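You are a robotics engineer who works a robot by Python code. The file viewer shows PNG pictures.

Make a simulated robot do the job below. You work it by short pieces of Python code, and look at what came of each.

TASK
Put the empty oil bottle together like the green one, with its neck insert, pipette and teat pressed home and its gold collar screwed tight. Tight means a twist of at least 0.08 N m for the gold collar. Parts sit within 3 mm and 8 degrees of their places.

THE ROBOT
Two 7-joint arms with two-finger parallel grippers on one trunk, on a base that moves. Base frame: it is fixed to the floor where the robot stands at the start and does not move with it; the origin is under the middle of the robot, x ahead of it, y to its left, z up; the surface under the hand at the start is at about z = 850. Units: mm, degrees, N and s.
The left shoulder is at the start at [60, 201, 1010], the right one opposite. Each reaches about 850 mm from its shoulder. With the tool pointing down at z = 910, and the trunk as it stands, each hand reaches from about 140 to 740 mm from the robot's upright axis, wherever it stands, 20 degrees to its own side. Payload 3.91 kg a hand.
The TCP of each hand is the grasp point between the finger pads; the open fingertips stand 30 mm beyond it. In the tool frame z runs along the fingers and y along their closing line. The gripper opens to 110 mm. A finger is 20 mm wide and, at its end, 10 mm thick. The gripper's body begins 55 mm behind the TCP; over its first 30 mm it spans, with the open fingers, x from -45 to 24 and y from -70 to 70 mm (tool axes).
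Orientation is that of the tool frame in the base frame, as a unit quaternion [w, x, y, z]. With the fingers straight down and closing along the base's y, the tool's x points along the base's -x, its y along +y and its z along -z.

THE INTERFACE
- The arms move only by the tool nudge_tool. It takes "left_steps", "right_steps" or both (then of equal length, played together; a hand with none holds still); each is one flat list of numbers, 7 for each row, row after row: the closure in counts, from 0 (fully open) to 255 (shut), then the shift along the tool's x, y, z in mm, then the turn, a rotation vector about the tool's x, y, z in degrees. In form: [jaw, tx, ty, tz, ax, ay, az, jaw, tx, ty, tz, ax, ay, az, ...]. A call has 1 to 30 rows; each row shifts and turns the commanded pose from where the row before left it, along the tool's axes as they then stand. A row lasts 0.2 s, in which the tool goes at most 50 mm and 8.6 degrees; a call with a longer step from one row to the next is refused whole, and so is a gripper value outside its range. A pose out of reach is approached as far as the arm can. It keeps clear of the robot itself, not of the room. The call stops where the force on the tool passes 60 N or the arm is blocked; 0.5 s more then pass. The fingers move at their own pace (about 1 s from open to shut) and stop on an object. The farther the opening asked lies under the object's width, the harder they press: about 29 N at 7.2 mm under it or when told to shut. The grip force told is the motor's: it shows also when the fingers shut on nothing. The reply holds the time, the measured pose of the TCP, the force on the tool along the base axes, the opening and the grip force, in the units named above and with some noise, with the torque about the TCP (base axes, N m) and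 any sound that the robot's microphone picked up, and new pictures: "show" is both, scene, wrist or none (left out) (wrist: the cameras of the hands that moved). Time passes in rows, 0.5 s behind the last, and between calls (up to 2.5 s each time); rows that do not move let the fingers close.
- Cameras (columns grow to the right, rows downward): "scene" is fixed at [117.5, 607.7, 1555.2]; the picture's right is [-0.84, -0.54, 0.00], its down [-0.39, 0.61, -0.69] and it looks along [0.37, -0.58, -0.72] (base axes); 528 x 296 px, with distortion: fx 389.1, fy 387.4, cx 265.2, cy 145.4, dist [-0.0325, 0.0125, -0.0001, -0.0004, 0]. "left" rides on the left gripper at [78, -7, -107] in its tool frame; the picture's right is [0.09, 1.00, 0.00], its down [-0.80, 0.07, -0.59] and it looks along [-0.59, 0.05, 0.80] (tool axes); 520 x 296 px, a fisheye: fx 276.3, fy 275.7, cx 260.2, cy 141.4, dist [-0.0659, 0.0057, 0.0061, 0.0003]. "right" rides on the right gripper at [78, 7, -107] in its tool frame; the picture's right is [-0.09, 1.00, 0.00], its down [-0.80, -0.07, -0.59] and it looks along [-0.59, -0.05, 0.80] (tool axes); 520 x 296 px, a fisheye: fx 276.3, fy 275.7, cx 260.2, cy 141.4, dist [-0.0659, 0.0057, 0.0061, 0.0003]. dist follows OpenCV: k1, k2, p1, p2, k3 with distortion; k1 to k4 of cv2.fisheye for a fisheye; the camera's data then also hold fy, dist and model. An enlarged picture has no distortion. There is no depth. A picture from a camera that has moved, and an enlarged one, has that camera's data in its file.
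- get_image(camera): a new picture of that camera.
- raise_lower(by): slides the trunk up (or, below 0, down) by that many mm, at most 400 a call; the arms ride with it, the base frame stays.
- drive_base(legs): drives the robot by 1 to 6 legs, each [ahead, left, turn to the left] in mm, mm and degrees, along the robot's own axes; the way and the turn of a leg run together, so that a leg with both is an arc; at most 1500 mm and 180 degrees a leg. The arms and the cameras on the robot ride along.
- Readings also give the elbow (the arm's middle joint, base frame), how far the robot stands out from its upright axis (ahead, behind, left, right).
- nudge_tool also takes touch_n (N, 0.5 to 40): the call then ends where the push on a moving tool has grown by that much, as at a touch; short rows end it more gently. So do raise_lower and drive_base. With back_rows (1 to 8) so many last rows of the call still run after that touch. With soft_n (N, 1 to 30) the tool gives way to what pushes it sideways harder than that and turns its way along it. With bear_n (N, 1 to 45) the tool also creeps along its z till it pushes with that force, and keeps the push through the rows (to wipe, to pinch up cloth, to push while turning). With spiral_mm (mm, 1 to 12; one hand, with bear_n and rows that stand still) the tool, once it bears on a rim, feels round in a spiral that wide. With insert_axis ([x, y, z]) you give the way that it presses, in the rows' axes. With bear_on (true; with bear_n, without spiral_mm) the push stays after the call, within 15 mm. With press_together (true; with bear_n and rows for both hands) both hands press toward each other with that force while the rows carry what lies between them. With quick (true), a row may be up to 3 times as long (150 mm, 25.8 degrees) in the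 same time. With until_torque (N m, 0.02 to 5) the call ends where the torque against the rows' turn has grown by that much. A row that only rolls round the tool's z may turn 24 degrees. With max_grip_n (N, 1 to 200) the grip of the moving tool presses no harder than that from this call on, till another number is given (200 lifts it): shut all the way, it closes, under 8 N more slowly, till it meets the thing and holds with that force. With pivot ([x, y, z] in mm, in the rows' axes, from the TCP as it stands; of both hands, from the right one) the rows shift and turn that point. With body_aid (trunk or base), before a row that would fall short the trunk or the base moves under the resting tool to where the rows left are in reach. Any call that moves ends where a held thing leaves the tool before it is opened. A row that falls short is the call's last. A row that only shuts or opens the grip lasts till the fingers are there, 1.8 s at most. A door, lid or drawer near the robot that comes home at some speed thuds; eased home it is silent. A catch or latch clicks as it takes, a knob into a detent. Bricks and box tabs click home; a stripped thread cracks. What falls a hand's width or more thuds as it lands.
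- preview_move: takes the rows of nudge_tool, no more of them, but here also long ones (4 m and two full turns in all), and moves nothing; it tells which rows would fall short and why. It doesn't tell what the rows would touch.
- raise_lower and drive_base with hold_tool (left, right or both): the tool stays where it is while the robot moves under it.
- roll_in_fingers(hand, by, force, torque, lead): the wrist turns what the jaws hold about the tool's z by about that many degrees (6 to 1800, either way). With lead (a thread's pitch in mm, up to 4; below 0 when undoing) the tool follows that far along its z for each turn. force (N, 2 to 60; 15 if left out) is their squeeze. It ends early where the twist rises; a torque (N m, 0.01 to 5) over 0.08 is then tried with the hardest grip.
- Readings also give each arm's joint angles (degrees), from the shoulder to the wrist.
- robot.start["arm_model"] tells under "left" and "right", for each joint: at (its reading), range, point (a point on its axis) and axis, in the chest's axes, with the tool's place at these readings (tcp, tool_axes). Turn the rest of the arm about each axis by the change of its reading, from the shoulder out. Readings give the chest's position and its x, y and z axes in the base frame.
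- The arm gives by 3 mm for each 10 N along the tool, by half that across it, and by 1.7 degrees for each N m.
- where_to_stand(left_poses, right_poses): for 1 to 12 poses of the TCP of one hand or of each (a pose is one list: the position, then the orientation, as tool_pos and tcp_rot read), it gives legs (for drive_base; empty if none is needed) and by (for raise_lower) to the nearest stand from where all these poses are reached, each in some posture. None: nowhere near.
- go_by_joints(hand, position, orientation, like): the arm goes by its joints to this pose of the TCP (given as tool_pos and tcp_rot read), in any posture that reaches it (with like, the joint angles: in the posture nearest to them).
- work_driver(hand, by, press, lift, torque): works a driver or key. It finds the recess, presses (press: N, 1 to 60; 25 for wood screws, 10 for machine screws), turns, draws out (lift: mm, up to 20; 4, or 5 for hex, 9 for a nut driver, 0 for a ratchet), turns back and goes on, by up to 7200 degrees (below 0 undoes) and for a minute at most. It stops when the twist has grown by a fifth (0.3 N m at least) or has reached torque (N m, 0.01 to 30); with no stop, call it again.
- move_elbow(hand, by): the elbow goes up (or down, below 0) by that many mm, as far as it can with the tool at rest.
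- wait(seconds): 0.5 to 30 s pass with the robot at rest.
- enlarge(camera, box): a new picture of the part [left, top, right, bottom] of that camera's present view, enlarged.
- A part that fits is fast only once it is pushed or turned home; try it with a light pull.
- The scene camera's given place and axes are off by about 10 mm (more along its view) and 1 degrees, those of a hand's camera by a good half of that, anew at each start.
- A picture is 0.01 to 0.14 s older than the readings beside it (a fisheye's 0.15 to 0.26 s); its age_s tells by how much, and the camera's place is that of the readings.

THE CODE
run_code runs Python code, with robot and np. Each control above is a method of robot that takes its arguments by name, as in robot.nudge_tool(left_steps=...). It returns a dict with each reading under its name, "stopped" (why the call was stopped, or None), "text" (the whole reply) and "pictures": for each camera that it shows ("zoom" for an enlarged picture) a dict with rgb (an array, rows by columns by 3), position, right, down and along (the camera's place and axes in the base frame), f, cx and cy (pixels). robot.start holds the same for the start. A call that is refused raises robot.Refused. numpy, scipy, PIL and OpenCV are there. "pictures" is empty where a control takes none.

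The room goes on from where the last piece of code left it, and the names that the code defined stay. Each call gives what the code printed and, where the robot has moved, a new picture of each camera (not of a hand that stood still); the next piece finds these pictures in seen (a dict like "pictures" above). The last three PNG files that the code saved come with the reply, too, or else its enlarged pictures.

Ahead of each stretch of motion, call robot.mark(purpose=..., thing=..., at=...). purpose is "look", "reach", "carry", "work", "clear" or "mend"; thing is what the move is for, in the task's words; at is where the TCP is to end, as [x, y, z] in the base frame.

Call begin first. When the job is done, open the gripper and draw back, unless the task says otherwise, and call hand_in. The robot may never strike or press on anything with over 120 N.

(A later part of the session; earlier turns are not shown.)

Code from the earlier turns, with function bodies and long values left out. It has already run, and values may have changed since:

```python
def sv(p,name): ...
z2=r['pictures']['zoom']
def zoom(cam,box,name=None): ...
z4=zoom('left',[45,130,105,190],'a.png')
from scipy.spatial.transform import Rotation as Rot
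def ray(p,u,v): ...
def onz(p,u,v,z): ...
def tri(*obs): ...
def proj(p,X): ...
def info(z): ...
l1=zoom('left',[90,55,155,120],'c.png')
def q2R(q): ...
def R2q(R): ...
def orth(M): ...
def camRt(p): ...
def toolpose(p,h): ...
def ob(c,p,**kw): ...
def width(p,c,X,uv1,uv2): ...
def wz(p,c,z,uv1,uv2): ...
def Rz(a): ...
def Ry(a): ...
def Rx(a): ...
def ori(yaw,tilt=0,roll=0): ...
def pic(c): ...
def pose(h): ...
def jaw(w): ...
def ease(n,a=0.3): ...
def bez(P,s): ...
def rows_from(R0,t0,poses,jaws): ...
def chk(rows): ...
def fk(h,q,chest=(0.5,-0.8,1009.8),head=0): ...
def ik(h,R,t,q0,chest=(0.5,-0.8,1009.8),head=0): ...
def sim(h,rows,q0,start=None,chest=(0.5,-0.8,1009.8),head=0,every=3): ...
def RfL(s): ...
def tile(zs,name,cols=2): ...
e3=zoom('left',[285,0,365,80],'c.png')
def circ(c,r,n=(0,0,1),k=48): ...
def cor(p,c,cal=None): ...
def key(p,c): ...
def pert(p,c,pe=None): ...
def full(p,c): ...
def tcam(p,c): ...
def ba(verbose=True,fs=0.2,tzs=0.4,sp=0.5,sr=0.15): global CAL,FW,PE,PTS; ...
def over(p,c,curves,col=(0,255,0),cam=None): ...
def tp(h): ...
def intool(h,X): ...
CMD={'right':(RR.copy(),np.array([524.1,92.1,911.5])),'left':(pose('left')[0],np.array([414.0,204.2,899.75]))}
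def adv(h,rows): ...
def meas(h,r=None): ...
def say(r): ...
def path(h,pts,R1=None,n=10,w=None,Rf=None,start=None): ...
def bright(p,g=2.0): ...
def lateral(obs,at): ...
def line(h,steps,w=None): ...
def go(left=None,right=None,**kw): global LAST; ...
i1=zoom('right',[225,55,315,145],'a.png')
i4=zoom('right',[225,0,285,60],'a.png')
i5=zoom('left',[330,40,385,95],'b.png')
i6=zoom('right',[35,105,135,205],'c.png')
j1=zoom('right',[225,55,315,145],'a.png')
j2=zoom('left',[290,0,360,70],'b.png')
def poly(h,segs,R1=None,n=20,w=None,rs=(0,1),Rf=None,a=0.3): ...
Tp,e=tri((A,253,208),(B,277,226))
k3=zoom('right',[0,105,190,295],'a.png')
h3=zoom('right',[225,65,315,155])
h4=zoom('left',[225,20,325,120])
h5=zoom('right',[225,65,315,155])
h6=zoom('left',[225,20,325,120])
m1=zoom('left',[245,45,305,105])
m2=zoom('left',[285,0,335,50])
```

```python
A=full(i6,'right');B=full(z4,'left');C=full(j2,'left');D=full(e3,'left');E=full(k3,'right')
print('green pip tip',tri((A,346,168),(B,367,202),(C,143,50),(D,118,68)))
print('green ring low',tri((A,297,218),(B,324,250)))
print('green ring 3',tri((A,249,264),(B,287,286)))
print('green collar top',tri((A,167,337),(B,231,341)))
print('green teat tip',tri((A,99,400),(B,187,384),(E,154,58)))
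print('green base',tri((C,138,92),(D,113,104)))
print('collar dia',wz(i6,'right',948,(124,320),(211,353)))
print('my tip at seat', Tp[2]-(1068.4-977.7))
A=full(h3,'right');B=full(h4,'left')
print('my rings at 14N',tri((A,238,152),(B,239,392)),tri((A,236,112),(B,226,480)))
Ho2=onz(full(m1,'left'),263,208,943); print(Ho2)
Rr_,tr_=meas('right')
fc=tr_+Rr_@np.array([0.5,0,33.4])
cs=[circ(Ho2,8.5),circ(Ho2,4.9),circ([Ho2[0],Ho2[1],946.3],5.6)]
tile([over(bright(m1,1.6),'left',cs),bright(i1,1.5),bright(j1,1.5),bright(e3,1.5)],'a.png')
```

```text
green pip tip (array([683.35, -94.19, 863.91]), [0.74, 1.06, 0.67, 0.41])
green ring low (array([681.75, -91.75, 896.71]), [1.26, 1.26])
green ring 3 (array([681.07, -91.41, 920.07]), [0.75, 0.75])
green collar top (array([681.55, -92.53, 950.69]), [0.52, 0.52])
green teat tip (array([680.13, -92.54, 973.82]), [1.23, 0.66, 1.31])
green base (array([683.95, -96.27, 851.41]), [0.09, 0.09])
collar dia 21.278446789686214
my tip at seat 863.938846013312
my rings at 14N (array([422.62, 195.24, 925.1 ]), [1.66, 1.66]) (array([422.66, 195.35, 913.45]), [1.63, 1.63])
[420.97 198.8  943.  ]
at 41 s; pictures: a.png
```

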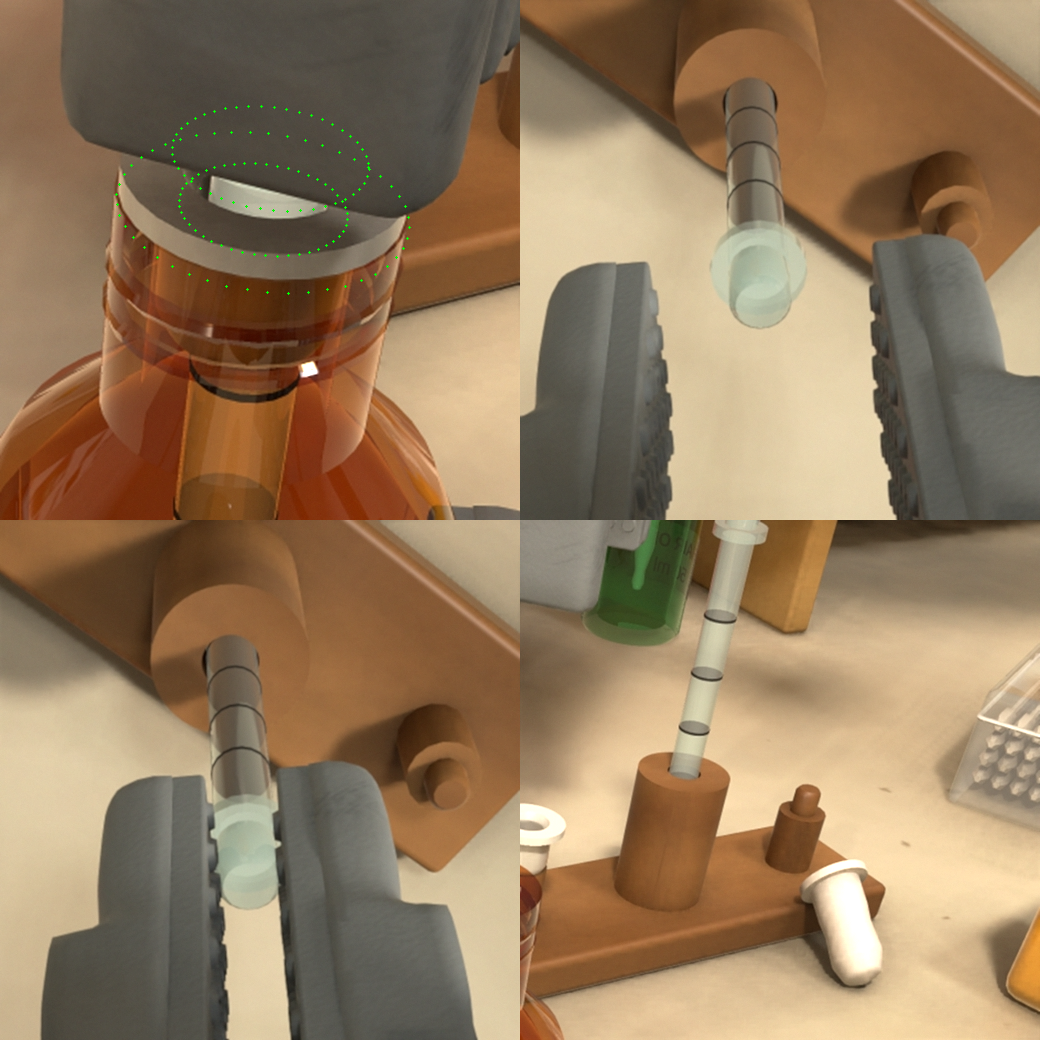

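```python
n1=zoom('left',[215,50,335,170]); n2=zoom('right',[232,55,302,125])
Hn=np.array([423.7,196.3,943.])
Bq=full(n1,'left'); Aq=full(n2,'right')
print(proj(Bq,Hn),proj(Aq,Hn))
ax=[np.array([Hn-[0,0,k] for k in range(0,92,3)])]
tile([over(bright(n1,2.5),'left',ax),over(bright(n2,2.5),'right',ax)],'a.png')
```

```text
[[261.96  69.17]] [[251.85 374.75]]
at 41 s; pictures: a.png
```

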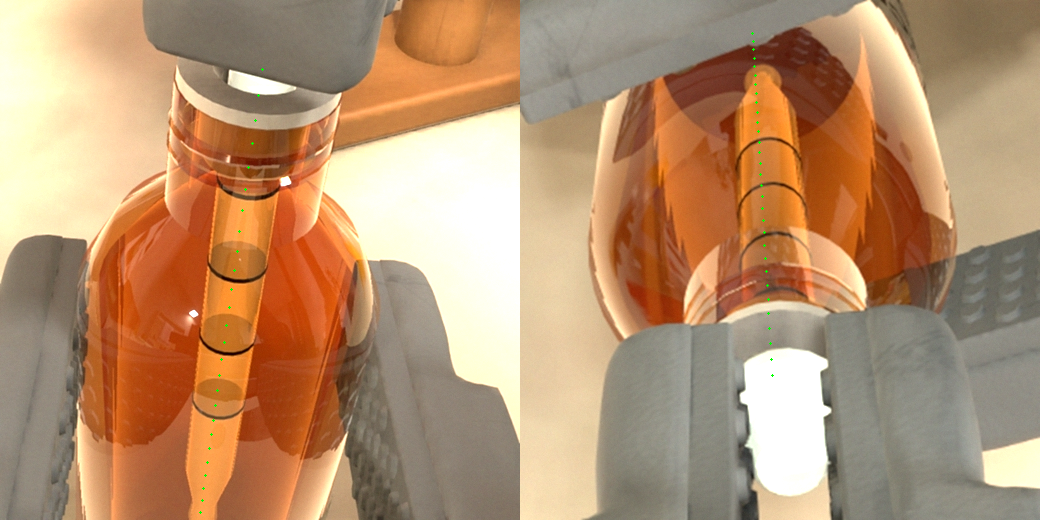

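```python
robot.mark(purpose='work',thing='pipette',at=[423.9,196.1,977])
t=CMD['right'][1].copy()
r=go(right=path('right',[t+[0,0,80]],n=8))
k2b=zoom('left',[225,0,325,100]); k1b=zoom('right',[225,35,305,115]); tile([bright(k1b,1.5),bright(k2b,1.5)],'a.png')
```

```text
clock: 43.3
left_tool_pos: [415.5, 204.3, 901.1]
left_tcp_rot: [0.203, 0.729, -0.241, 0.608]
left_wrist_force: [-0.4, -0.4, 0.3]
left_torque: [0.02, 0.02, 0.02]
left_grip_width: 36.2
left_grasp_force: 16.9
left_joint angles: [29.2, 33.8, -7.7, 137.2, 108.8, 69.1, -6.3]
right_tool_pos: [423.4, 194.4, 1060.4]
right_tcp_rot: [-0.002, -0.299, 0.954, 0.002]
right_wrist_force: [-0.1, -0.1, -1.4]
right_torque: [-0.03, 0.01, 0.03]
right_grip_width: 5.8
right_grasp_force: 16.5
right_joint angles: [-41.8, 58.7, 25.9, 48.0, -31.8, 94.7, 27.1]
robot x, y, heading: [1.6, -0.6, 0.1]
right cmd [ 423.91  196.09 1059.86] meas-cmd [-0.01 -0.54  0.  ] [ 0.11  0.33 -0.15]
at 43 s; pictures: scene, right, a.png
```

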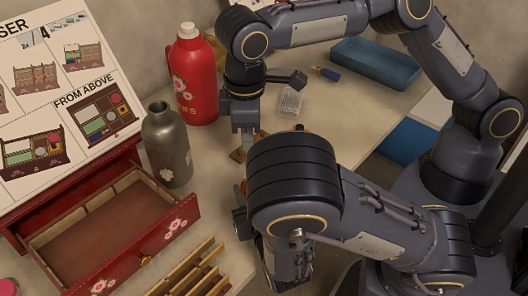

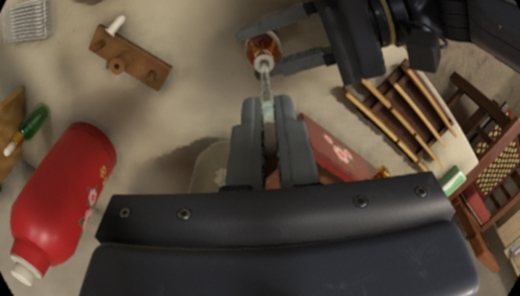

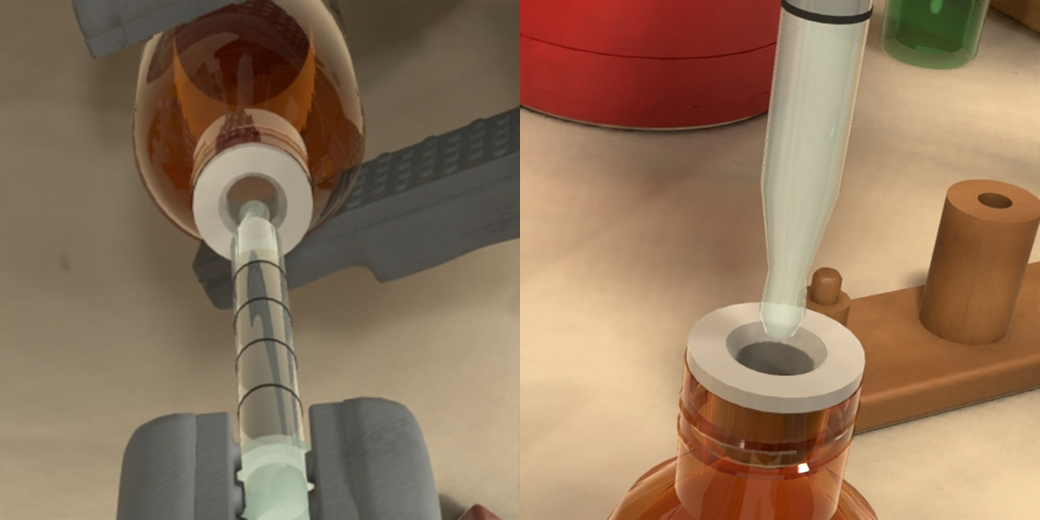

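```python
steps=[[0,0,-3]]+[[0,0,-5]]*15+[[0,0,-3]]+[[0,0,-2]]*7+[[0,0,0]]*4
r=go(right=line('right',steps),touch_n=30)
h3=zoom('right',[225,65,315,155]); h4=zoom('left',[225,20,325,120]); tile([bright(h3),bright(h4)],'a.png')
```

```text
clock: 49.1
left_tool_pos: [415.4, 204.3, 900.9]
left_tcp_rot: [0.203, 0.728, -0.241, 0.609]
left_wrist_force: [1.3, 0.9, -0.2]
left_mean force: [0.87, 0.63, 0.15]
left_torque: [0.04, 0.0, 0.01]
left_grip_width: 36.2
left_grasp_force: 16.8
left_joint angles: [29.2, 34.0, -7.7, 137.1, 108.8, 69.2, -6.3]
right_tool_pos: [423.0, 195.0, 976.1]
right_tcp_rot: [0.0, -0.299, 0.954, 0.004]
right_wrist_force: [-0.2, -0.3, 21.4]
right_mean force: [-0.03, -0.24, 20.96]
right_torque: [-0.02, -0.01, -0.02]
right_grip_width: 5.8
right_grasp_force: 15.8
right_joint angles: [-37.8, 60.9, 25.5, 60.4, -33.9, 81.2, 30.6]
robot x, y, heading: [1.6, -0.6, 0.1]
right cmd reset; was [423.91 196.09 964.86]
right cmd [423.36 195.67 975.12] meas-cmd [0. 0. 0.] [ 0.4   0.12 -0.17]
at 49 s; pictures: scene, right, a.png
```

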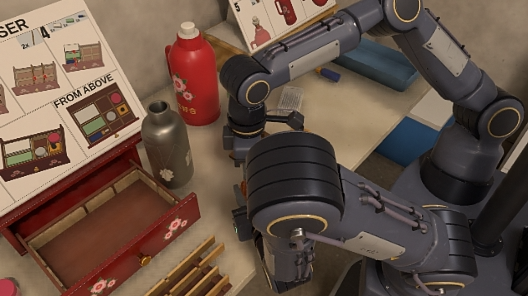

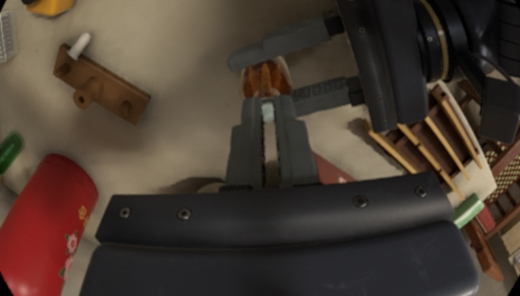

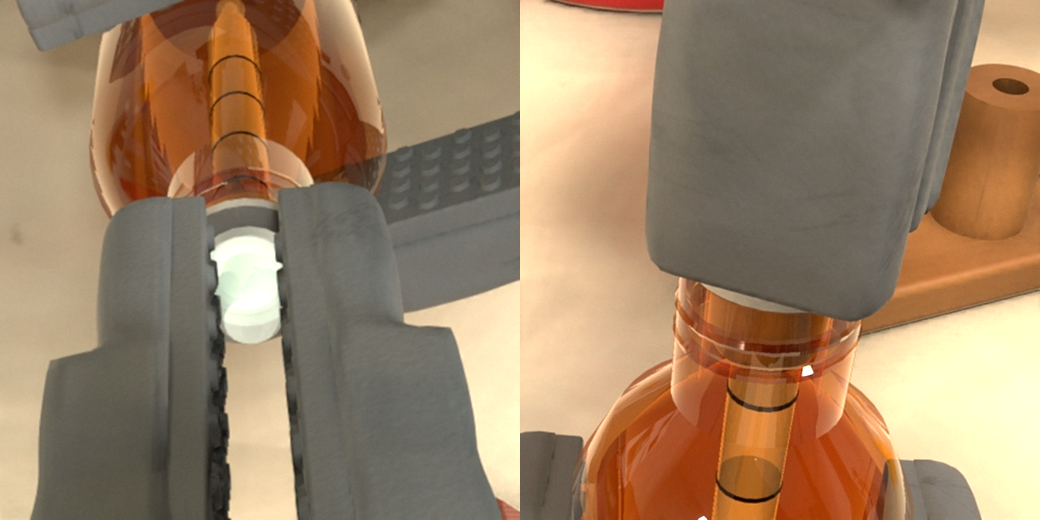

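```python
CMD['right']=(CMD['right'][0],np.array([423.91,196.09,964.86]))
r=go(right=line('right',[[0,0,3.5],[0,0,4.5],[0,0,3],[0,0,1.3]]+[[0,0,0]]*3))
h5=zoom('right',[225,65,315,155]); h6=zoom('left',[225,20,325,120]); tile([bright(h5),bright(h6)],'a.png')
```

```text
clock: 50.6
left_tool_pos: [415.1, 204.3, 901.4]
left_tcp_rot: [0.203, 0.728, -0.242, 0.609]
left_wrist_force: [-2.7, -0.2, 0.6]
left_mean force: [-1.5, -0.33, 0.11]
left_torque: [0.01, -0.06, -0.02]
left_grip_width: 36.2
left_grasp_force: 16.6
left_joint angles: [29.3, 33.8, -7.7, 137.3, 108.7, 69.3, -6.4]
right_tool_pos: [422.4, 196.6, 978.6]
right_tcp_rot: [-0.001, -0.3, 0.954, 0.001]
right_wrist_force: [1.5, 1.0, -0.7]
right_mean force: [1.25, 0.4, -0.47]
right_torque: [0.02, -0.06, 0.0]
right_grip_width: 5.8
right_grasp_force: 15.9
right_joint angles: [-38.1, 60.8, 25.4, 60.0, -33.7, 81.9, 30.4]
robot x, y, heading: [1.6, -0.6, 0.1]
right cmd [423.91 196.09 977.16] meas-cmd [-0.71  0.25  0.56] [ 0.07  0.2  -0.1 ]
at 51 s; pictures: scene, a.png
```

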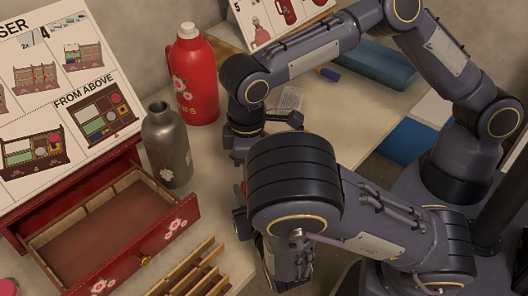

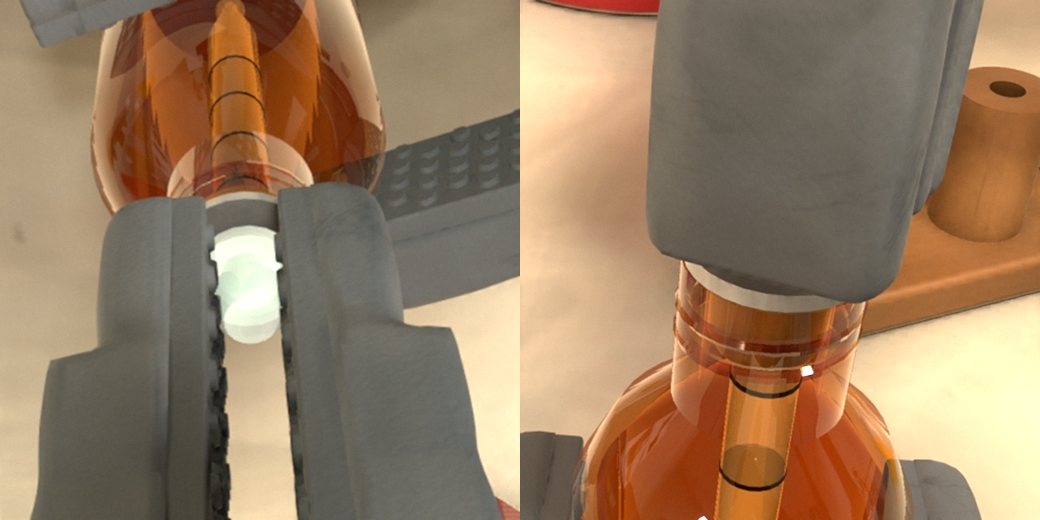

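```python
r=go(right=line('right',[[0.2,0,-1.6],[0.1,0,-1.8],[0,0,0],[0,0,1.2]])+line('right',[[0,0,0]],w=20))
robot.mark(purpose='clear',thing='pipette',at=[424,196,1005])
t=CMD['right'][1].copy()
r=go(right=path('right',[t+[0,0,30]],n=4))
o1=zoom('left',[245,25,305,85],'a.png'); o2=zoom('right',[237,55,297,115],'b.png')
```

```text
clock: 52.0
left_tool_pos: [415.6, 204.3, 901.1]
left_tcp_rot: [0.203, 0.728, -0.24, 0.609]
left_wrist_force: [0.2, 0.2, -0.7]
left_torque: [-0.01, -0.01, -0.01]
left_grip_width: 36.2
left_grasp_force: 17.4
left_joint angles: [29.2, 33.8, -7.7, 137.2, 108.8, 69.2, -6.3]
right_tool_pos: [423.5, 195.5, 974.5]
right_tcp_rot: [-0.002, -0.299, 0.954, -0.002]
right_wrist_force: [0.0, -0.5, -1.0]
right_torque: [0.0, 0.05, 0.02]
right_grip_width: 19.9
right_grasp_force: 0.1
right_joint angles: [-38.3, 61.2, 25.1, 59.9, -33.9, 81.9, 30.4]
robot x, y, heading: [1.6, -0.6, 0.1]
right cmd [424.21 196.09 974.96] meas-cmd [ 0.02 -0.56 -0.59] [-0.38  0.14 -0.17]
clock: 53.3
left_tool_pos: [415.5, 204.3, 901.0]
left_tcp_rot: [0.202, 0.729, -0.24, 0.609]
left_wrist_force: [-0.4, 0.3, -0.1]
left_torque: [-0.01, 0.07, 0.02]
left_grip_width: 36.2
left_grasp_force: 17.0
left_joint angles: [29.2, 33.8, -7.7, 137.2, 108.8, 69.2, -6.3]
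right_tool_pos: [423.0, 195.3, 1006.5]
right_tcp_rot: [-0.002, -0.299, 0.954, -0.002]
right_wrist_force: [0.1, 0.5, 0.7]
right_torque: [0.01, -0.01, -0.02]
right_grip_width: 19.9
right_grasp_force: 0.0
right_joint angles: [-39.5, 60.0, 25.4, 56.1, -32.9, 86.5, 29.2]
robot x, y, heading: [1.6, -0.6, 0.1]
right cmd [ 424.21  196.09 1004.96] meas-cmd [-0.26 -0.5   0.81] [-0.36  0.19 -0.19]
at 53 s; pictures: scene, right, a.png, b.png
```

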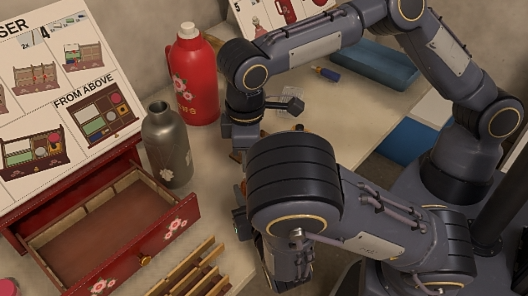

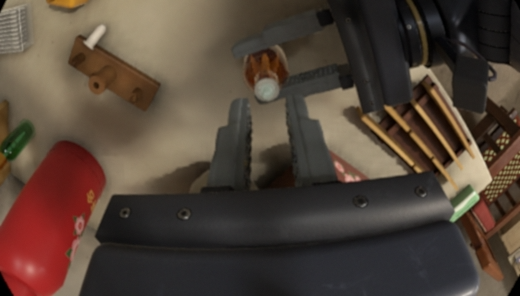

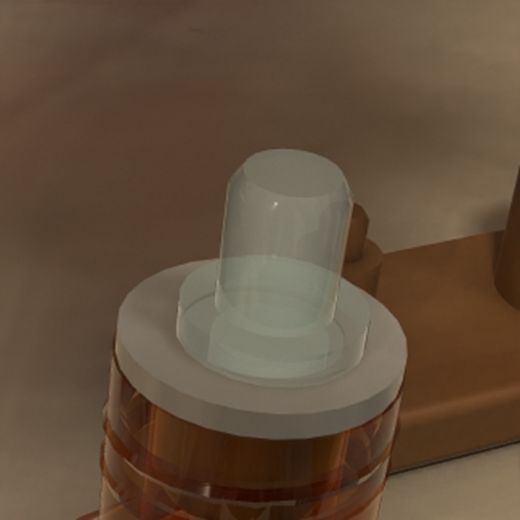

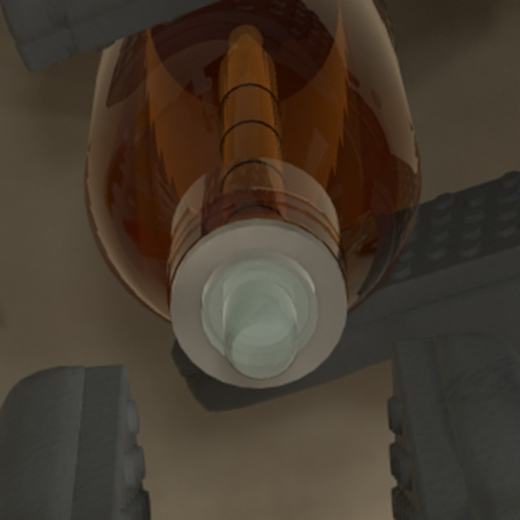

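```python
o3=zoom('right',[70,12,120,62]); o4=zoom('left',[330,40,385,95])
St,e=tri((full(o1,'left'),292,173),(full(o2,'right'),262,349)); print('stub top',St,e)
Ho,e=tri((full(o1,'left'),262,334),(full(o2,'right'),260,310)); print('insert top',Ho,e)
F0,e=tri((full(i4,'right'),194,184),(full(i5,'left'),217,206),(full(e3,'left'),313,357),(full(z2,'right'),165,213)); print('flange face',F0,e)
T0,e=tri((full(i5,'left'),266,376),(full(e3,'left'),341,456),(full(z2,'right'),181,127),(full(l1,'left'),158,118)); print('tip',T0,e)
ax=(T0-F0); print(np.linalg.norm(ax),ax/np.linalg.norm(ax))
PROF=[(0,8.6),(1.8,8.6),(1.8,5.8),(12,5.7),(19,6.2),(23,6.2),(27.5,3.5)]
def teat(F,a,prof=PROF):
    a=a/np.linalg.norm(a); return [circ(F+a*s,r,a,k=30) for s,r in prof]
cs=teat(F0,ax)
tile([over(i4,'right',cs),over(o4,'left',cs),over(o3,'right',cs),over(e3,'left',cs)],'a.png')
```

```text
stub top [425.06 195.77 952.75] [0.89, 0.89]
insert top [425.53 196.12 942.67] [1.06, 1.06]
flange face [492.32  16.97 867.53] [0.54, 0.35, 0.51, 0.62]
tip [470.33  23.93 853.51] [0.76, 0.57, 0.88, 0.97]
26.98862324016151 [-0.81  0.26 -0.52]
at 53 s; pictures: a.png
```

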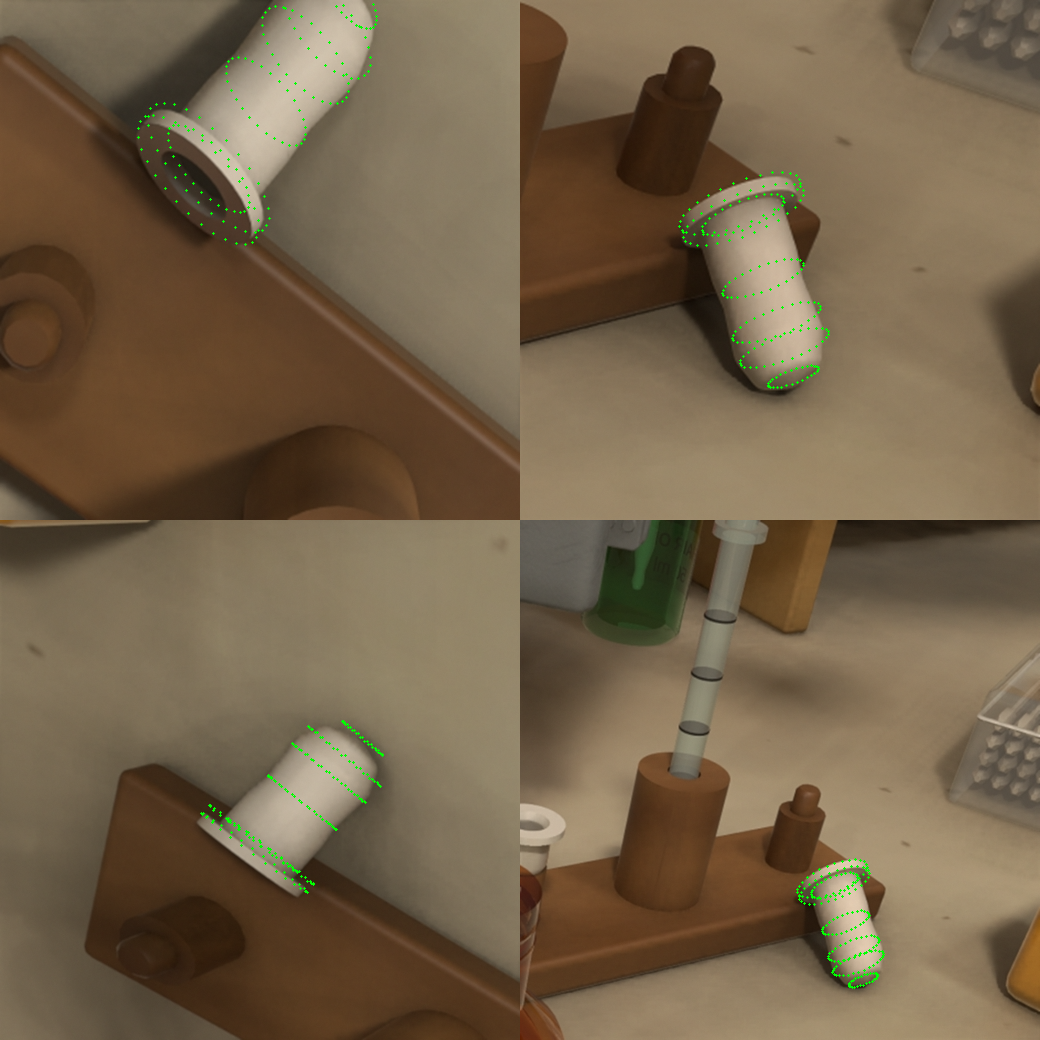

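```python
F0=np.array([492.7,17.1,867.5]); HD=-17.3; TL=31.
RT=ori(HD,TL); aT=RT[:,0]; dT=RT[:,2]; print(aT)
gT=F0+14*aT-26*dT; preT=gT-22*dT
t=CMD['right'][1].copy()
rowsT=poly('right',[[[430,130,1010],preT-60*dT,preT]],RT,n=18,w=26)
print(chk(rowsT),gT,preT)
print(robot.preview_move(right_steps=rowsT)['text'])
q=sim('right',rowsT,LAST['right_joint angles'],start=CMD['right'],every=4)
RP=ori(65,90,180)
print(np.degrees(Rot.from_matrix(RT.T@RP).as_rotvec()))
hov=np.array([424.5,195.8,952.8+8+14])-26*RP[:,2]
save=CMD['right']; CMD['right']=(RT,gT)
rows2=poly('right',[[gT-30*dT],[gT-80*dT,hov-70*RP[:,2]+[0,0,25],hov]],RP,n=28,rs=(0.12,0.9))
CMD['right']=save
print(chk(rows2))
q=sim('right',rows2,q,start=(RT,gT),every=3)
```

```text
[-0.82  0.25 -0.52]
(18, np.float64(15.2), np.float64(4.3)) [468.46  24.65 882.58] [457.64  28.02 901.43]
every row is in reach
0 [ 424.  194. 1005.] [-39.  60.  25.  56. -33.  86.  29.] 0.0 elb [ 286.  -86. 1232.] wr [ 423.  194. 1210.]
4 [ 427.  150. 1000.] [-37.  51.  22.  71. -35.  76.  42.] 0.0 elb [ 269. -127. 1264.] wr [ 403.  149. 1204.]
8 [432.  95. 977.] [-37.  43.  15.  88. -41.  63.  60.] 0.0 elb [ 242. -158. 1291.] wr [ 376.   98. 1174.]
12 [441.  48. 939.] [-40.  41.   5. 100. -52.  52.  83.] 0.0 elb [ 226. -158. 1300.] wr [ 357.   65. 1125.]
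16 [457.  28. 903.] [-44.  45.  -3. 104. -61.  46. 103.] 0.0 elb [ 229. -130. 1293.] wr [ 357.   59. 1080.]
17 [458.  28. 901.] [-44.  45.  -3. 104. -61.  46. 104.] 0.0 elb [ 229. -127. 1292.] wr [ 357.   59. 1077.]
[-55.73  86.08  98.5 ]
(28, np.float64(9.9), np.float64(10.4))
0 [468.  25. 883.] [-43.  48.  -4. 103. -63.  43. 105.] 0.0 elb [ 240. -120. 1283.] wr [ 367.   56. 1059.]
3 [461.  27. 895.] [-44.  46.  -4. 103. -62.  45. 104.] 0.0 elb [ 233. -125. 1289.] wr [ 361.   58. 1070.]
6 [449.  31. 916.] [-42.  41.  -0. 104. -56.  45. 103.] 0.0 elb [ 224. -149. 1300.] wr [ 357.   49. 1099.]
9 [434.  44. 938.] [-32.  35.   7. 105. -40.  38. 100.] 0.0 elb [ 223. -200. 1306.] wr [ 369.   12. 1130.]
12 [421.  64. 957.] [-15.  32.  21. 109. -20.  26.  97.] 0.0 elb [ 231. -257. 1296.] wr [ 377.  -37. 1130.]
15 [410.  88. 971.] [  8.  38.  43. 116.  -5.   9.  95.] 0.0 elb [ 266. -322. 1249.] wr [ 369.  -73. 1092.]
18 [404. 115. 980.] [ 21.  57.  59. 122.  -4. -13.  99.] 0.0 elb [ 322. -363. 1149.] wr [ 345.  -73. 1036.]
21 [405. 144. 981.] [ 23.  76.  64. 123. -11. -31. 102.] 0.0 elb [ 362. -349. 1042.] wr [323. -44. 990.]
24 [411. 165. 977.] [ 20.  82.  64. 121. -13. -35. 102.] 0.0 elb [ 373. -327. 1015.] wr [324. -21. 977.]
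27 [414. 172. 975.] [ 19.  83.  63. 119. -13. -35. 102.] 0.0 elb [ 376. -320. 1012.] wr [327. -14. 975.]
at 53 s; pictures: scene
```

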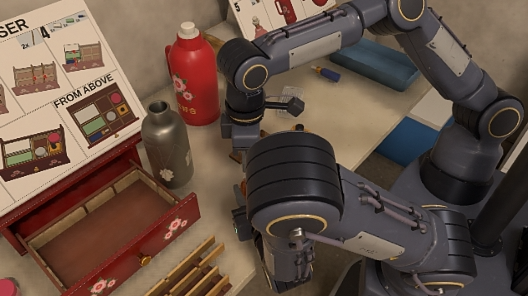

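```python
robot.mark(purpose='reach',thing='teat',at=[float(x) for x in gT])
r=go(right=rowsT)
p1=zoom('right',[225,50,310,135]); p2=zoom('left',[315,10,405,100])
cs=teat(F0,aT)
tile([over(bright(p1,1.5),'right',cs),over(bright(p2,1.5),'left',cs),bright(p1,1.5),bright(p2,1.5)],'a.png')
```

```text
clock: 57.3
left_tool_pos: [415.5, 204.3, 901.0]
left_tcp_rot: [0.202, 0.729, -0.24, 0.609]
left_wrist_force: [0.1, 0.0, -0.2]
left_torque: [-0.01, 0.0, 0.0]
left_grip_width: 36.2
left_grasp_force: 17.2
left_joint angles: [29.3, 33.9, -7.7, 137.1, 108.8, 69.2, -6.3]
right_tool_pos: [456.1, 29.2, 901.3]
right_tcp_rot: [0.264, 0.143, 0.953, -0.042]
right_wrist_force: [0.1, 1.0, -0.3]
right_torque: [0.01, 0.04, -0.01]
right_grip_width: 26.0
right_grasp_force: 0.0
right_joint angles: [-44.7, 44.4, -3.2, 104.6, -61.4, 45.5, 104.5]
robot x, y, heading: [1.6, -0.6, 0.1]
right cmd [457.64  28.02 901.43] meas-cmd [-1.02  0.65 -0.66] [-0.25  0.09  0.18]
at 57 s; pictures: scene, right, a.png
```

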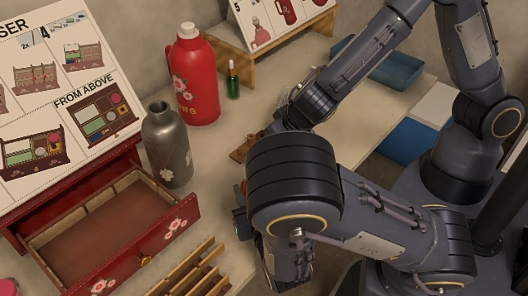

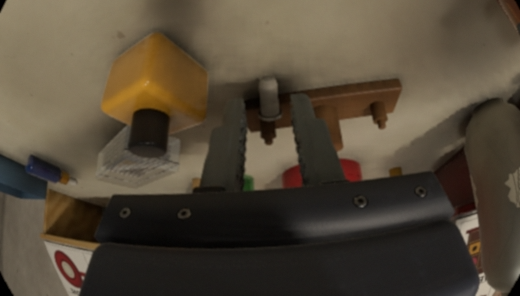

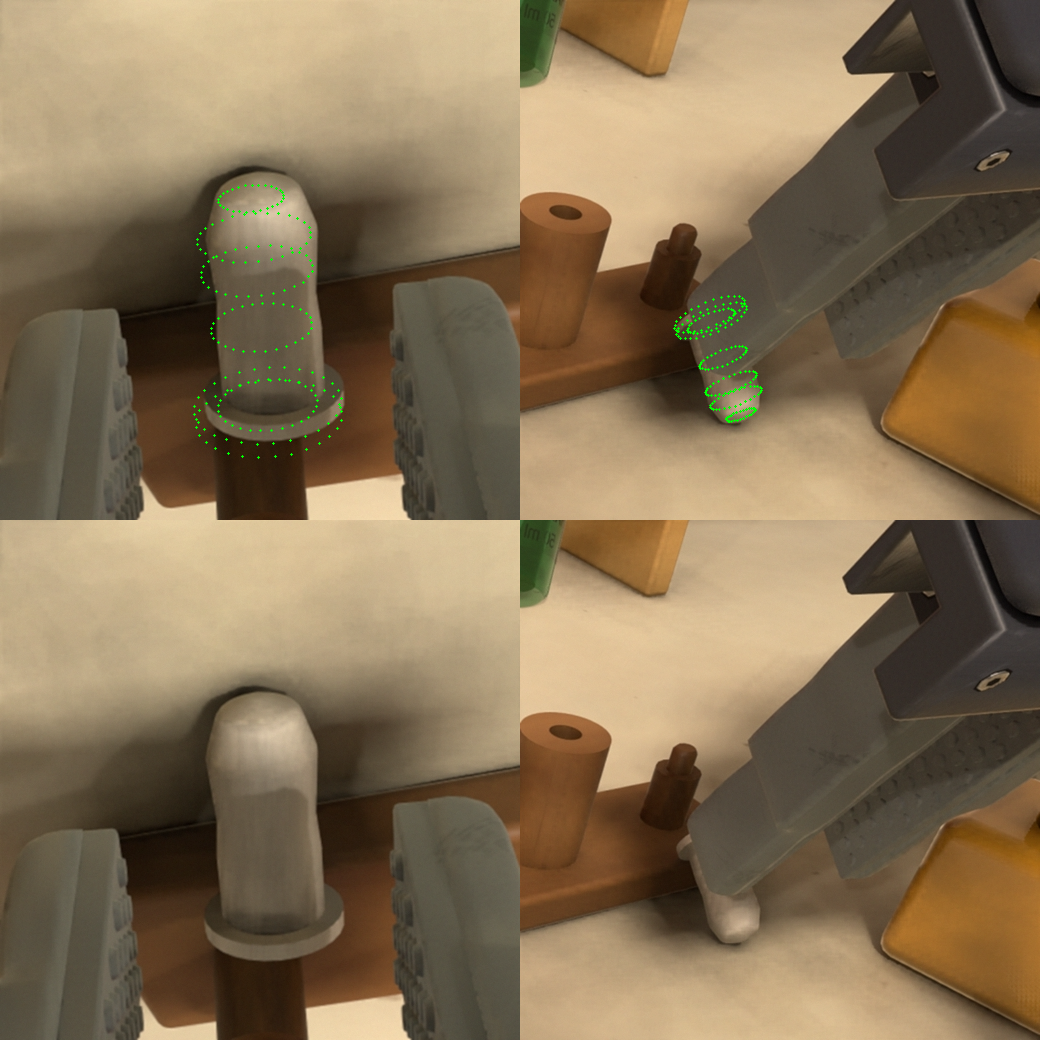

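```python
print('pred',intool('right',F0))
Tc=tcam(p1,'right')
for z in (47,48,49): print(z,onz(Tc,274,408,z),onz(Tc,259,188,z))
p3=zoom('right',[370,148,420,198]); p4=zoom('left',[150,0,200,50]); p5=zoom('right',[440,90,520,290]); p6=zoom('scene',[150,10,260,135])
tile([bright(p3,1.5),bright(p4,1.5),bright(p5,1.5),p6],'a.png')
```

```text
pred [-15.07   0.06  47.24]
47 [-13.75   0.84  47.  ] [13.57  1.21 47.  ]
48 [-14.34   0.83  48.  ] [13.14  1.21 48.  ]
49 [-14.94   0.82  49.  ] [12.71  1.2  49.  ]
at 57 s; pictures: a.png
```

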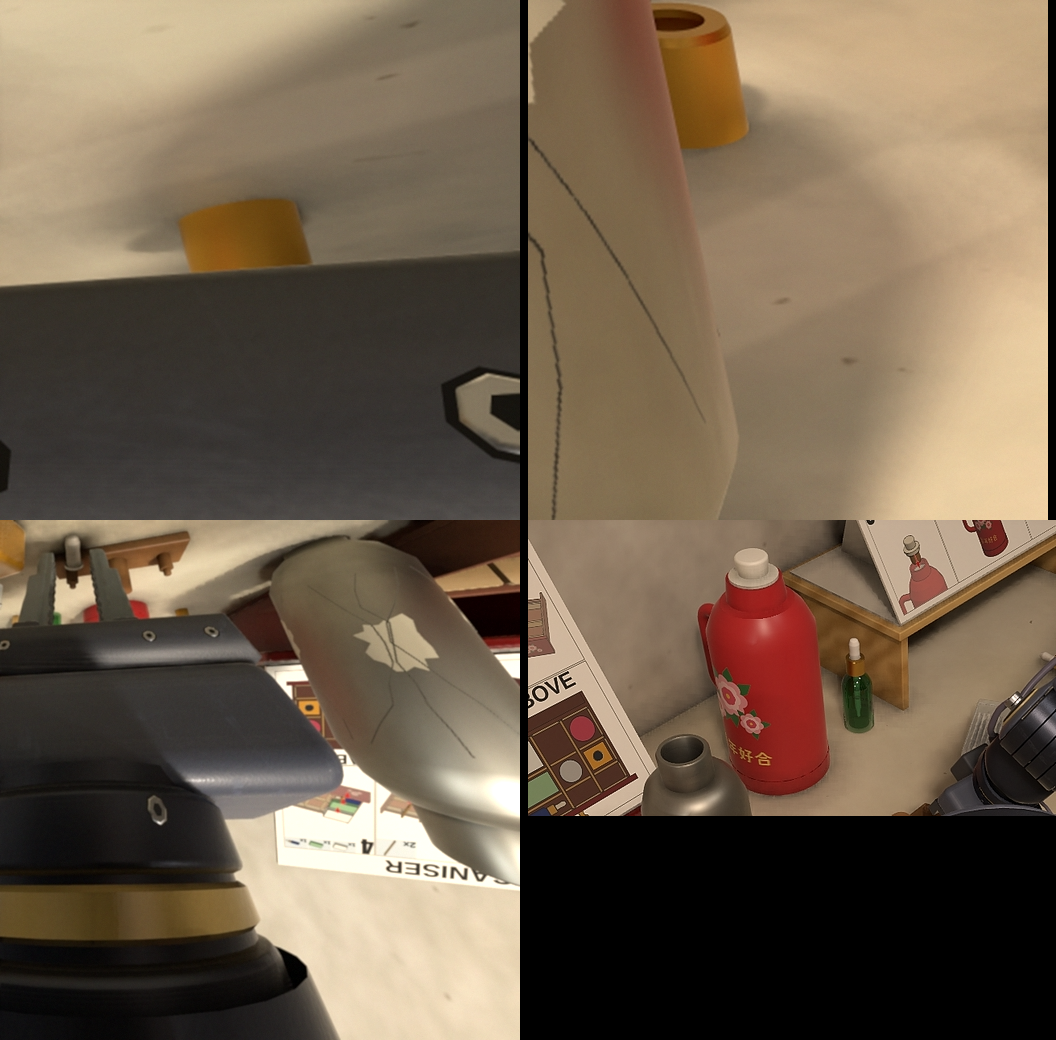

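```python
j=jaw(21)
r=go(right=[j,-0.2,0.4,4,0,0,0, j,-0.3,0.55,5,0,0,0, j,0,0,5,0,0,0, j,0,0,4.5,0,0,0, j,0,0,2.5,0,0,0, j,0,0,1.3,0,0,0],touch_n=3)
p7=zoom('right',[225,70,310,155]); p8=zoom('left',[315,20,405,110])
tile([bright(p7,1.8),bright(p8,1.5)],'a.png')
```

```text
clock: 58.8
left_tool_pos: [415.5, 204.3, 901.0]
left_tcp_rot: [0.203, 0.728, -0.24, 0.609]
left_wrist_force: [0.2, 0.5, 0.1]
left_torque: [-0.01, 0.03, 0.0]
left_grip_width: 36.2
left_grasp_force: 17.0
left_joint angles: [29.3, 33.9, -7.7, 137.2, 108.8, 69.2, -6.3]
right_tool_pos: [468.6, 26.6, 881.4]
right_tcp_rot: [0.264, 0.143, 0.953, -0.043]
right_wrist_force: [0.3, 0.0, 0.2]
right_torque: [0.02, 0.0, 0.02]
right_grip_width: 20.9
right_grasp_force: 0.0
right_joint angles: [-43.7, 47.3, -4.6, 103.6, -63.2, 43.1, 105.5]
robot x, y, heading: [1.6, -0.6, 0.1]
right cmd [469.3   25.38 882.58] meas-cmd [-0.28  0.54 -1.2 ] [-0.29  0.11  0.19]
at 59 s; pictures: scene, right, a.png
```

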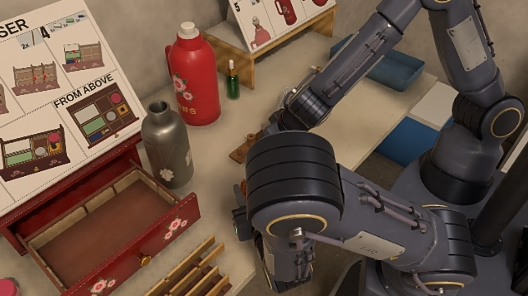

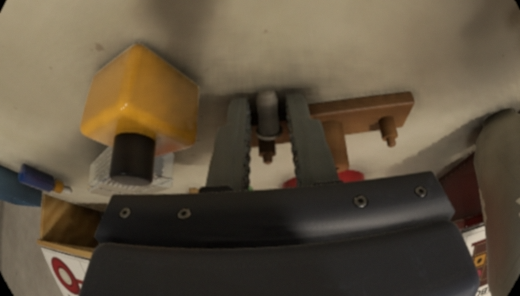

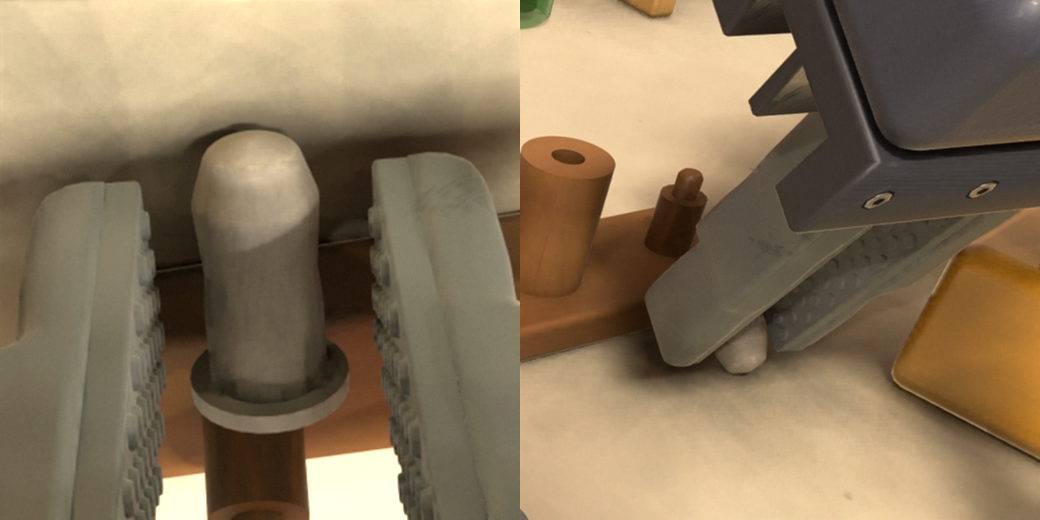

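```python
T1=tcam(p1,'right'); T1['position']=T1['position']-np.array([-0.5,0.95,22.3]); T2=tcam(p7,'right')
print(tri((T1,274,408),(T2,270,392)),tri((T1,259,188),(T2,252,149)))
for z in (24,25,26,27): print(z,onz(T2,270,392,z),onz(T2,252,149,z), np.linalg.norm(onz(T2,191,396,z)-onz(T2,349.5,383,z)),np.linalg.norm(onz(T1,205,412,z)-onz(T1,344.5,400,z)))
```

```text
(array([-14.64,  -0.32,  27.07]), [0.19, 0.19]) (array([12.34,  0.04, 28.84]), [0.2, 0.2])
24 [-12.49  -0.45  24.  ] [14.75 -0.09 24.  ] 16.17246393294631 16.261399702788896
25 [-13.18  -0.47  25.  ] [14.26 -0.1  25.  ] 16.290973970513267 16.36382408419485
26 [-13.87  -0.49  26.  ] [13.77 -0.12 26.  ] 16.409484008080216 16.466248465600795
27 [-14.56  -0.5   27.  ] [13.28 -0.13 27.  ] 16.52799404564717 16.56867284700675
at 59 s; pictures: none, as the robot has not moved
```

```python
r=go(right=[jaw(21),-1.1,-0.3,1.1,0,0,0]+[255,0,0,0,0,0,0]*2,max_grip_n=24)
p9=zoom('right',[225,70,310,155]); p10=zoom('left',[315,20,405,110])
tile([bright(p9,1.8),bright(p10,1.5)],'a.png')
```

```text
clock: 60.0
left_tool_pos: [415.5, 204.3, 901.0]
left_tcp_rot: [0.202, 0.729, -0.24, 0.609]
left_wrist_force: [-0.2, -0.1, 0.5]
left_mean force: [0.06, 0.07, 0.05]
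left_torque: [0.01, 0.0, 0.0]
left_grip_width: 36.2
left_grasp_force: 16.6
left_joint angles: [29.3, 33.9, -7.7, 137.1, 108.8, 69.2, -6.3]
right_tool_pos: [470.2, 25.3, 882.7]
right_tcp_rot: [0.263, 0.144, 0.953, -0.038]
right_wrist_force: [0.6, 0.4, 0.1]
right_mean force: [0.21, 0.18, 0.07]
right_torque: [0.01, 0.02, 0.03]
right_grip_width: 11.2
right_grasp_force: 24.0
right_joint angles: [-43.3, 47.1, -4.6, 103.5, -63.1, 42.5, 105.3]
robot x, y, heading: [1.6, -0.6, 0.1]
right cmd [470.65  24.65 882.2 ] meas-cmd [-0.1  -0.07  1.25] [0.2  0.11 0.18]
at 60 s; pictures: scene, right, a.png
```

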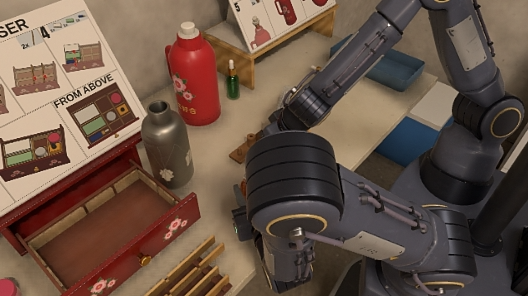

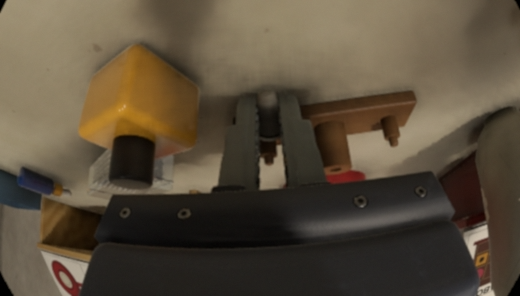

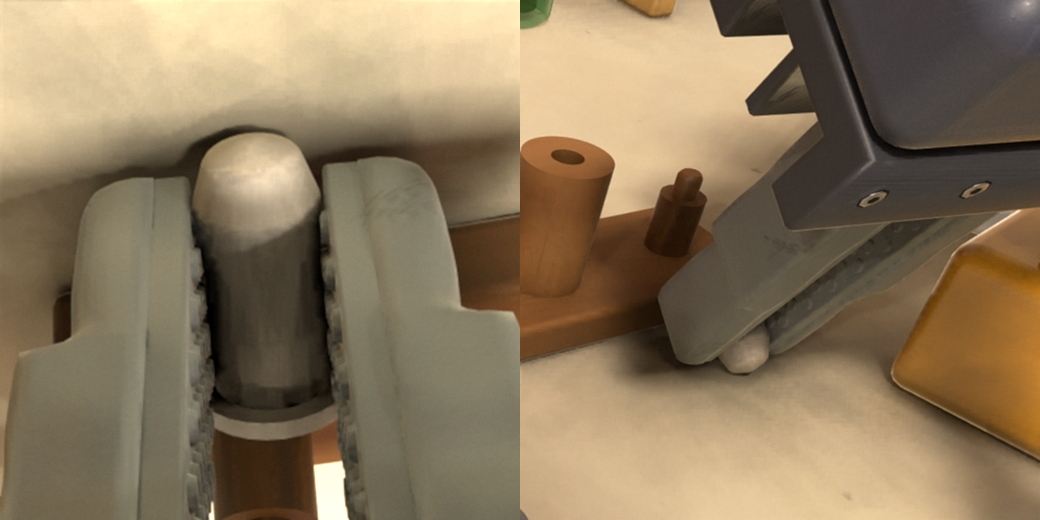

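```python
def boxpts(lo,hi,n=5):
    g=np.array(np.meshgrid(*[np.linspace(a,b,n) for a,b in zip(lo,hi)])).reshape(3,-1).T; return g
def handpts(h,w):
    s=1 if h=='right' else -1
    P=[boxpts([-10,w/2,-55],[10,w/2+18,10]),boxpts([-10,-w/2-18,-55],[10,-w/2,10]),boxpts([-10,w/2,10],[10,w/2+10,30],3),boxpts([-10,-w/2-10,10],[10,-w/2,30],3),boxpts([-45,-70,-110],[30,70,-55],8),boxpts([58,7*s-25,-135],[105,7*s+25,-88])]
    for z in (-120,-150,-180): P.append(circ([0,0,z],45,k=16))
    for z in (-205,-240): P.append(circ([0,0,z],60,k=16))
    return np.vstack(P)
OB={'yellow':(428.3,-30.4,32,907),'holder':(519.3,50,11,890),'bottle':(424.5,195.8,19,925),'neck':(424.5,195.8,9,953)}
def clear(h,rows,w,obs,other=None,start=None):
    R,t=start or CMD[h]; HP=handpts(h,w); best={}
    for i,a in enumerate(np.array(rows).reshape(-1,7)):
        t=t+R@a[1:4]; R=R@Rot.from_rotvec(np.radians(a[4:])).as_matrix(); W=HP@R.T+t
        D={'table':W[:,2]-851}
        for n,(x,y,r_,top) in obs.items():
            dr=np.hypot(W[:,0]-x,W[:,1]-y)-r_; dz=W[:,2]-top
            D[n]=np.where((dr>0)&(dz>0),np.hypot(dr,dz),np.maximum(dr,dz))
        if other is not None: D['other hand']=np.linalg.norm(W[:,None]-other[None],axis=2).min(1)
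        for n,d in D.items():
            if n not in best or d.min()<best[n][0]: best[n]=(round(float(d.min()),1),i,HP[d.argmin()].round())
    for n in best: print('  ',n,best[n])
LH=handpts('left',36)@CMD['left'][0].T+CMD['left'][1]
hov=np.array([424.8,195.8,975.5])-25.5*RP[:,2]
t=CMD['right'][1].copy()
rows2=poly('right',[[t-25*dT],[t-75*dT+[10,10,10],hov-70*RP[:,2]+[0,0,25],hov]],RP,n=30,rs=(0.1,0.97),a=0.22)
print(chk(rows2)); clear('right',rows2,11,OB,LH)
print(robot.preview_move(right_steps=rows2)['text'])
```

```text
(30, np.float64(8.6), np.float64(8.1))
   table (1.2, 0, array([10.,  6., 30.]))
   yellow (7.8, 0, array([ 30., -70., -55.]))
   holder (16.8, 0, array([-10.,  16.,  30.]))
   bottle (40.5, 29, array([-10.,   6.,  10.]))
   neck (12.5, 29, array([-10.,   6.,  20.]))
   other hand (25.7, 29, array([-34., -70., -55.]))
every row is in reach
at 60 s; pictures: scene
```

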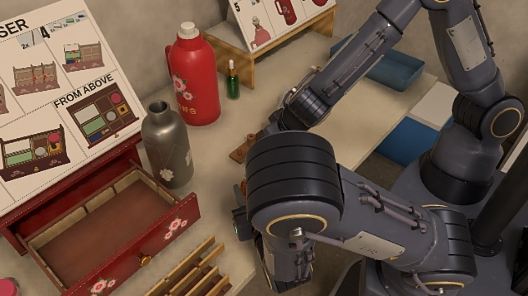

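```python
robot.mark(purpose='carry',thing='teat',at=[float(hov[0]),float(hov[1]),959.])
r=go(right=rows2)
q1=zoom('right',[220,80,320,180]); q2=zoom('left',[230,0,320,90])
tile([bright(q1,1.5),bright(q2,1.5)],'a.png')
```

```text
clock: 66.2
left_tool_pos: [415.5, 204.0, 901.1]
left_tcp_rot: [0.202, 0.729, -0.241, 0.608]
left_wrist_force: [0.1, 0.8, 0.9]
left_torque: [0.01, 0.01, -0.04]
left_grip_width: 36.2
left_grasp_force: 16.7
left_joint angles: [29.3, 33.8, -7.7, 137.2, 108.7, 69.2, -6.2]
right_tool_pos: [412.9, 171.8, 976.5]
right_tcp_rot: [-0.382, 0.598, 0.379, 0.594]
right_wrist_force: [-0.4, -0.2, 0.0]
right_torque: [-0.03, 0.01, -0.01]
right_grip_width: 11.1
right_grasp_force: 23.9
right_joint angles: [20.2, 84.5, 65.4, 120.0, -10.5, -34.5, 97.7]
robot x, y, heading: [1.6, -0.6, 0.1]
right cmd [414.02 172.69 975.5 ] meas-cmd [-0.68 -0.46  0.65] [0.07 0.27 0.11]
at 66 s; pictures: scene, right, a.png
```

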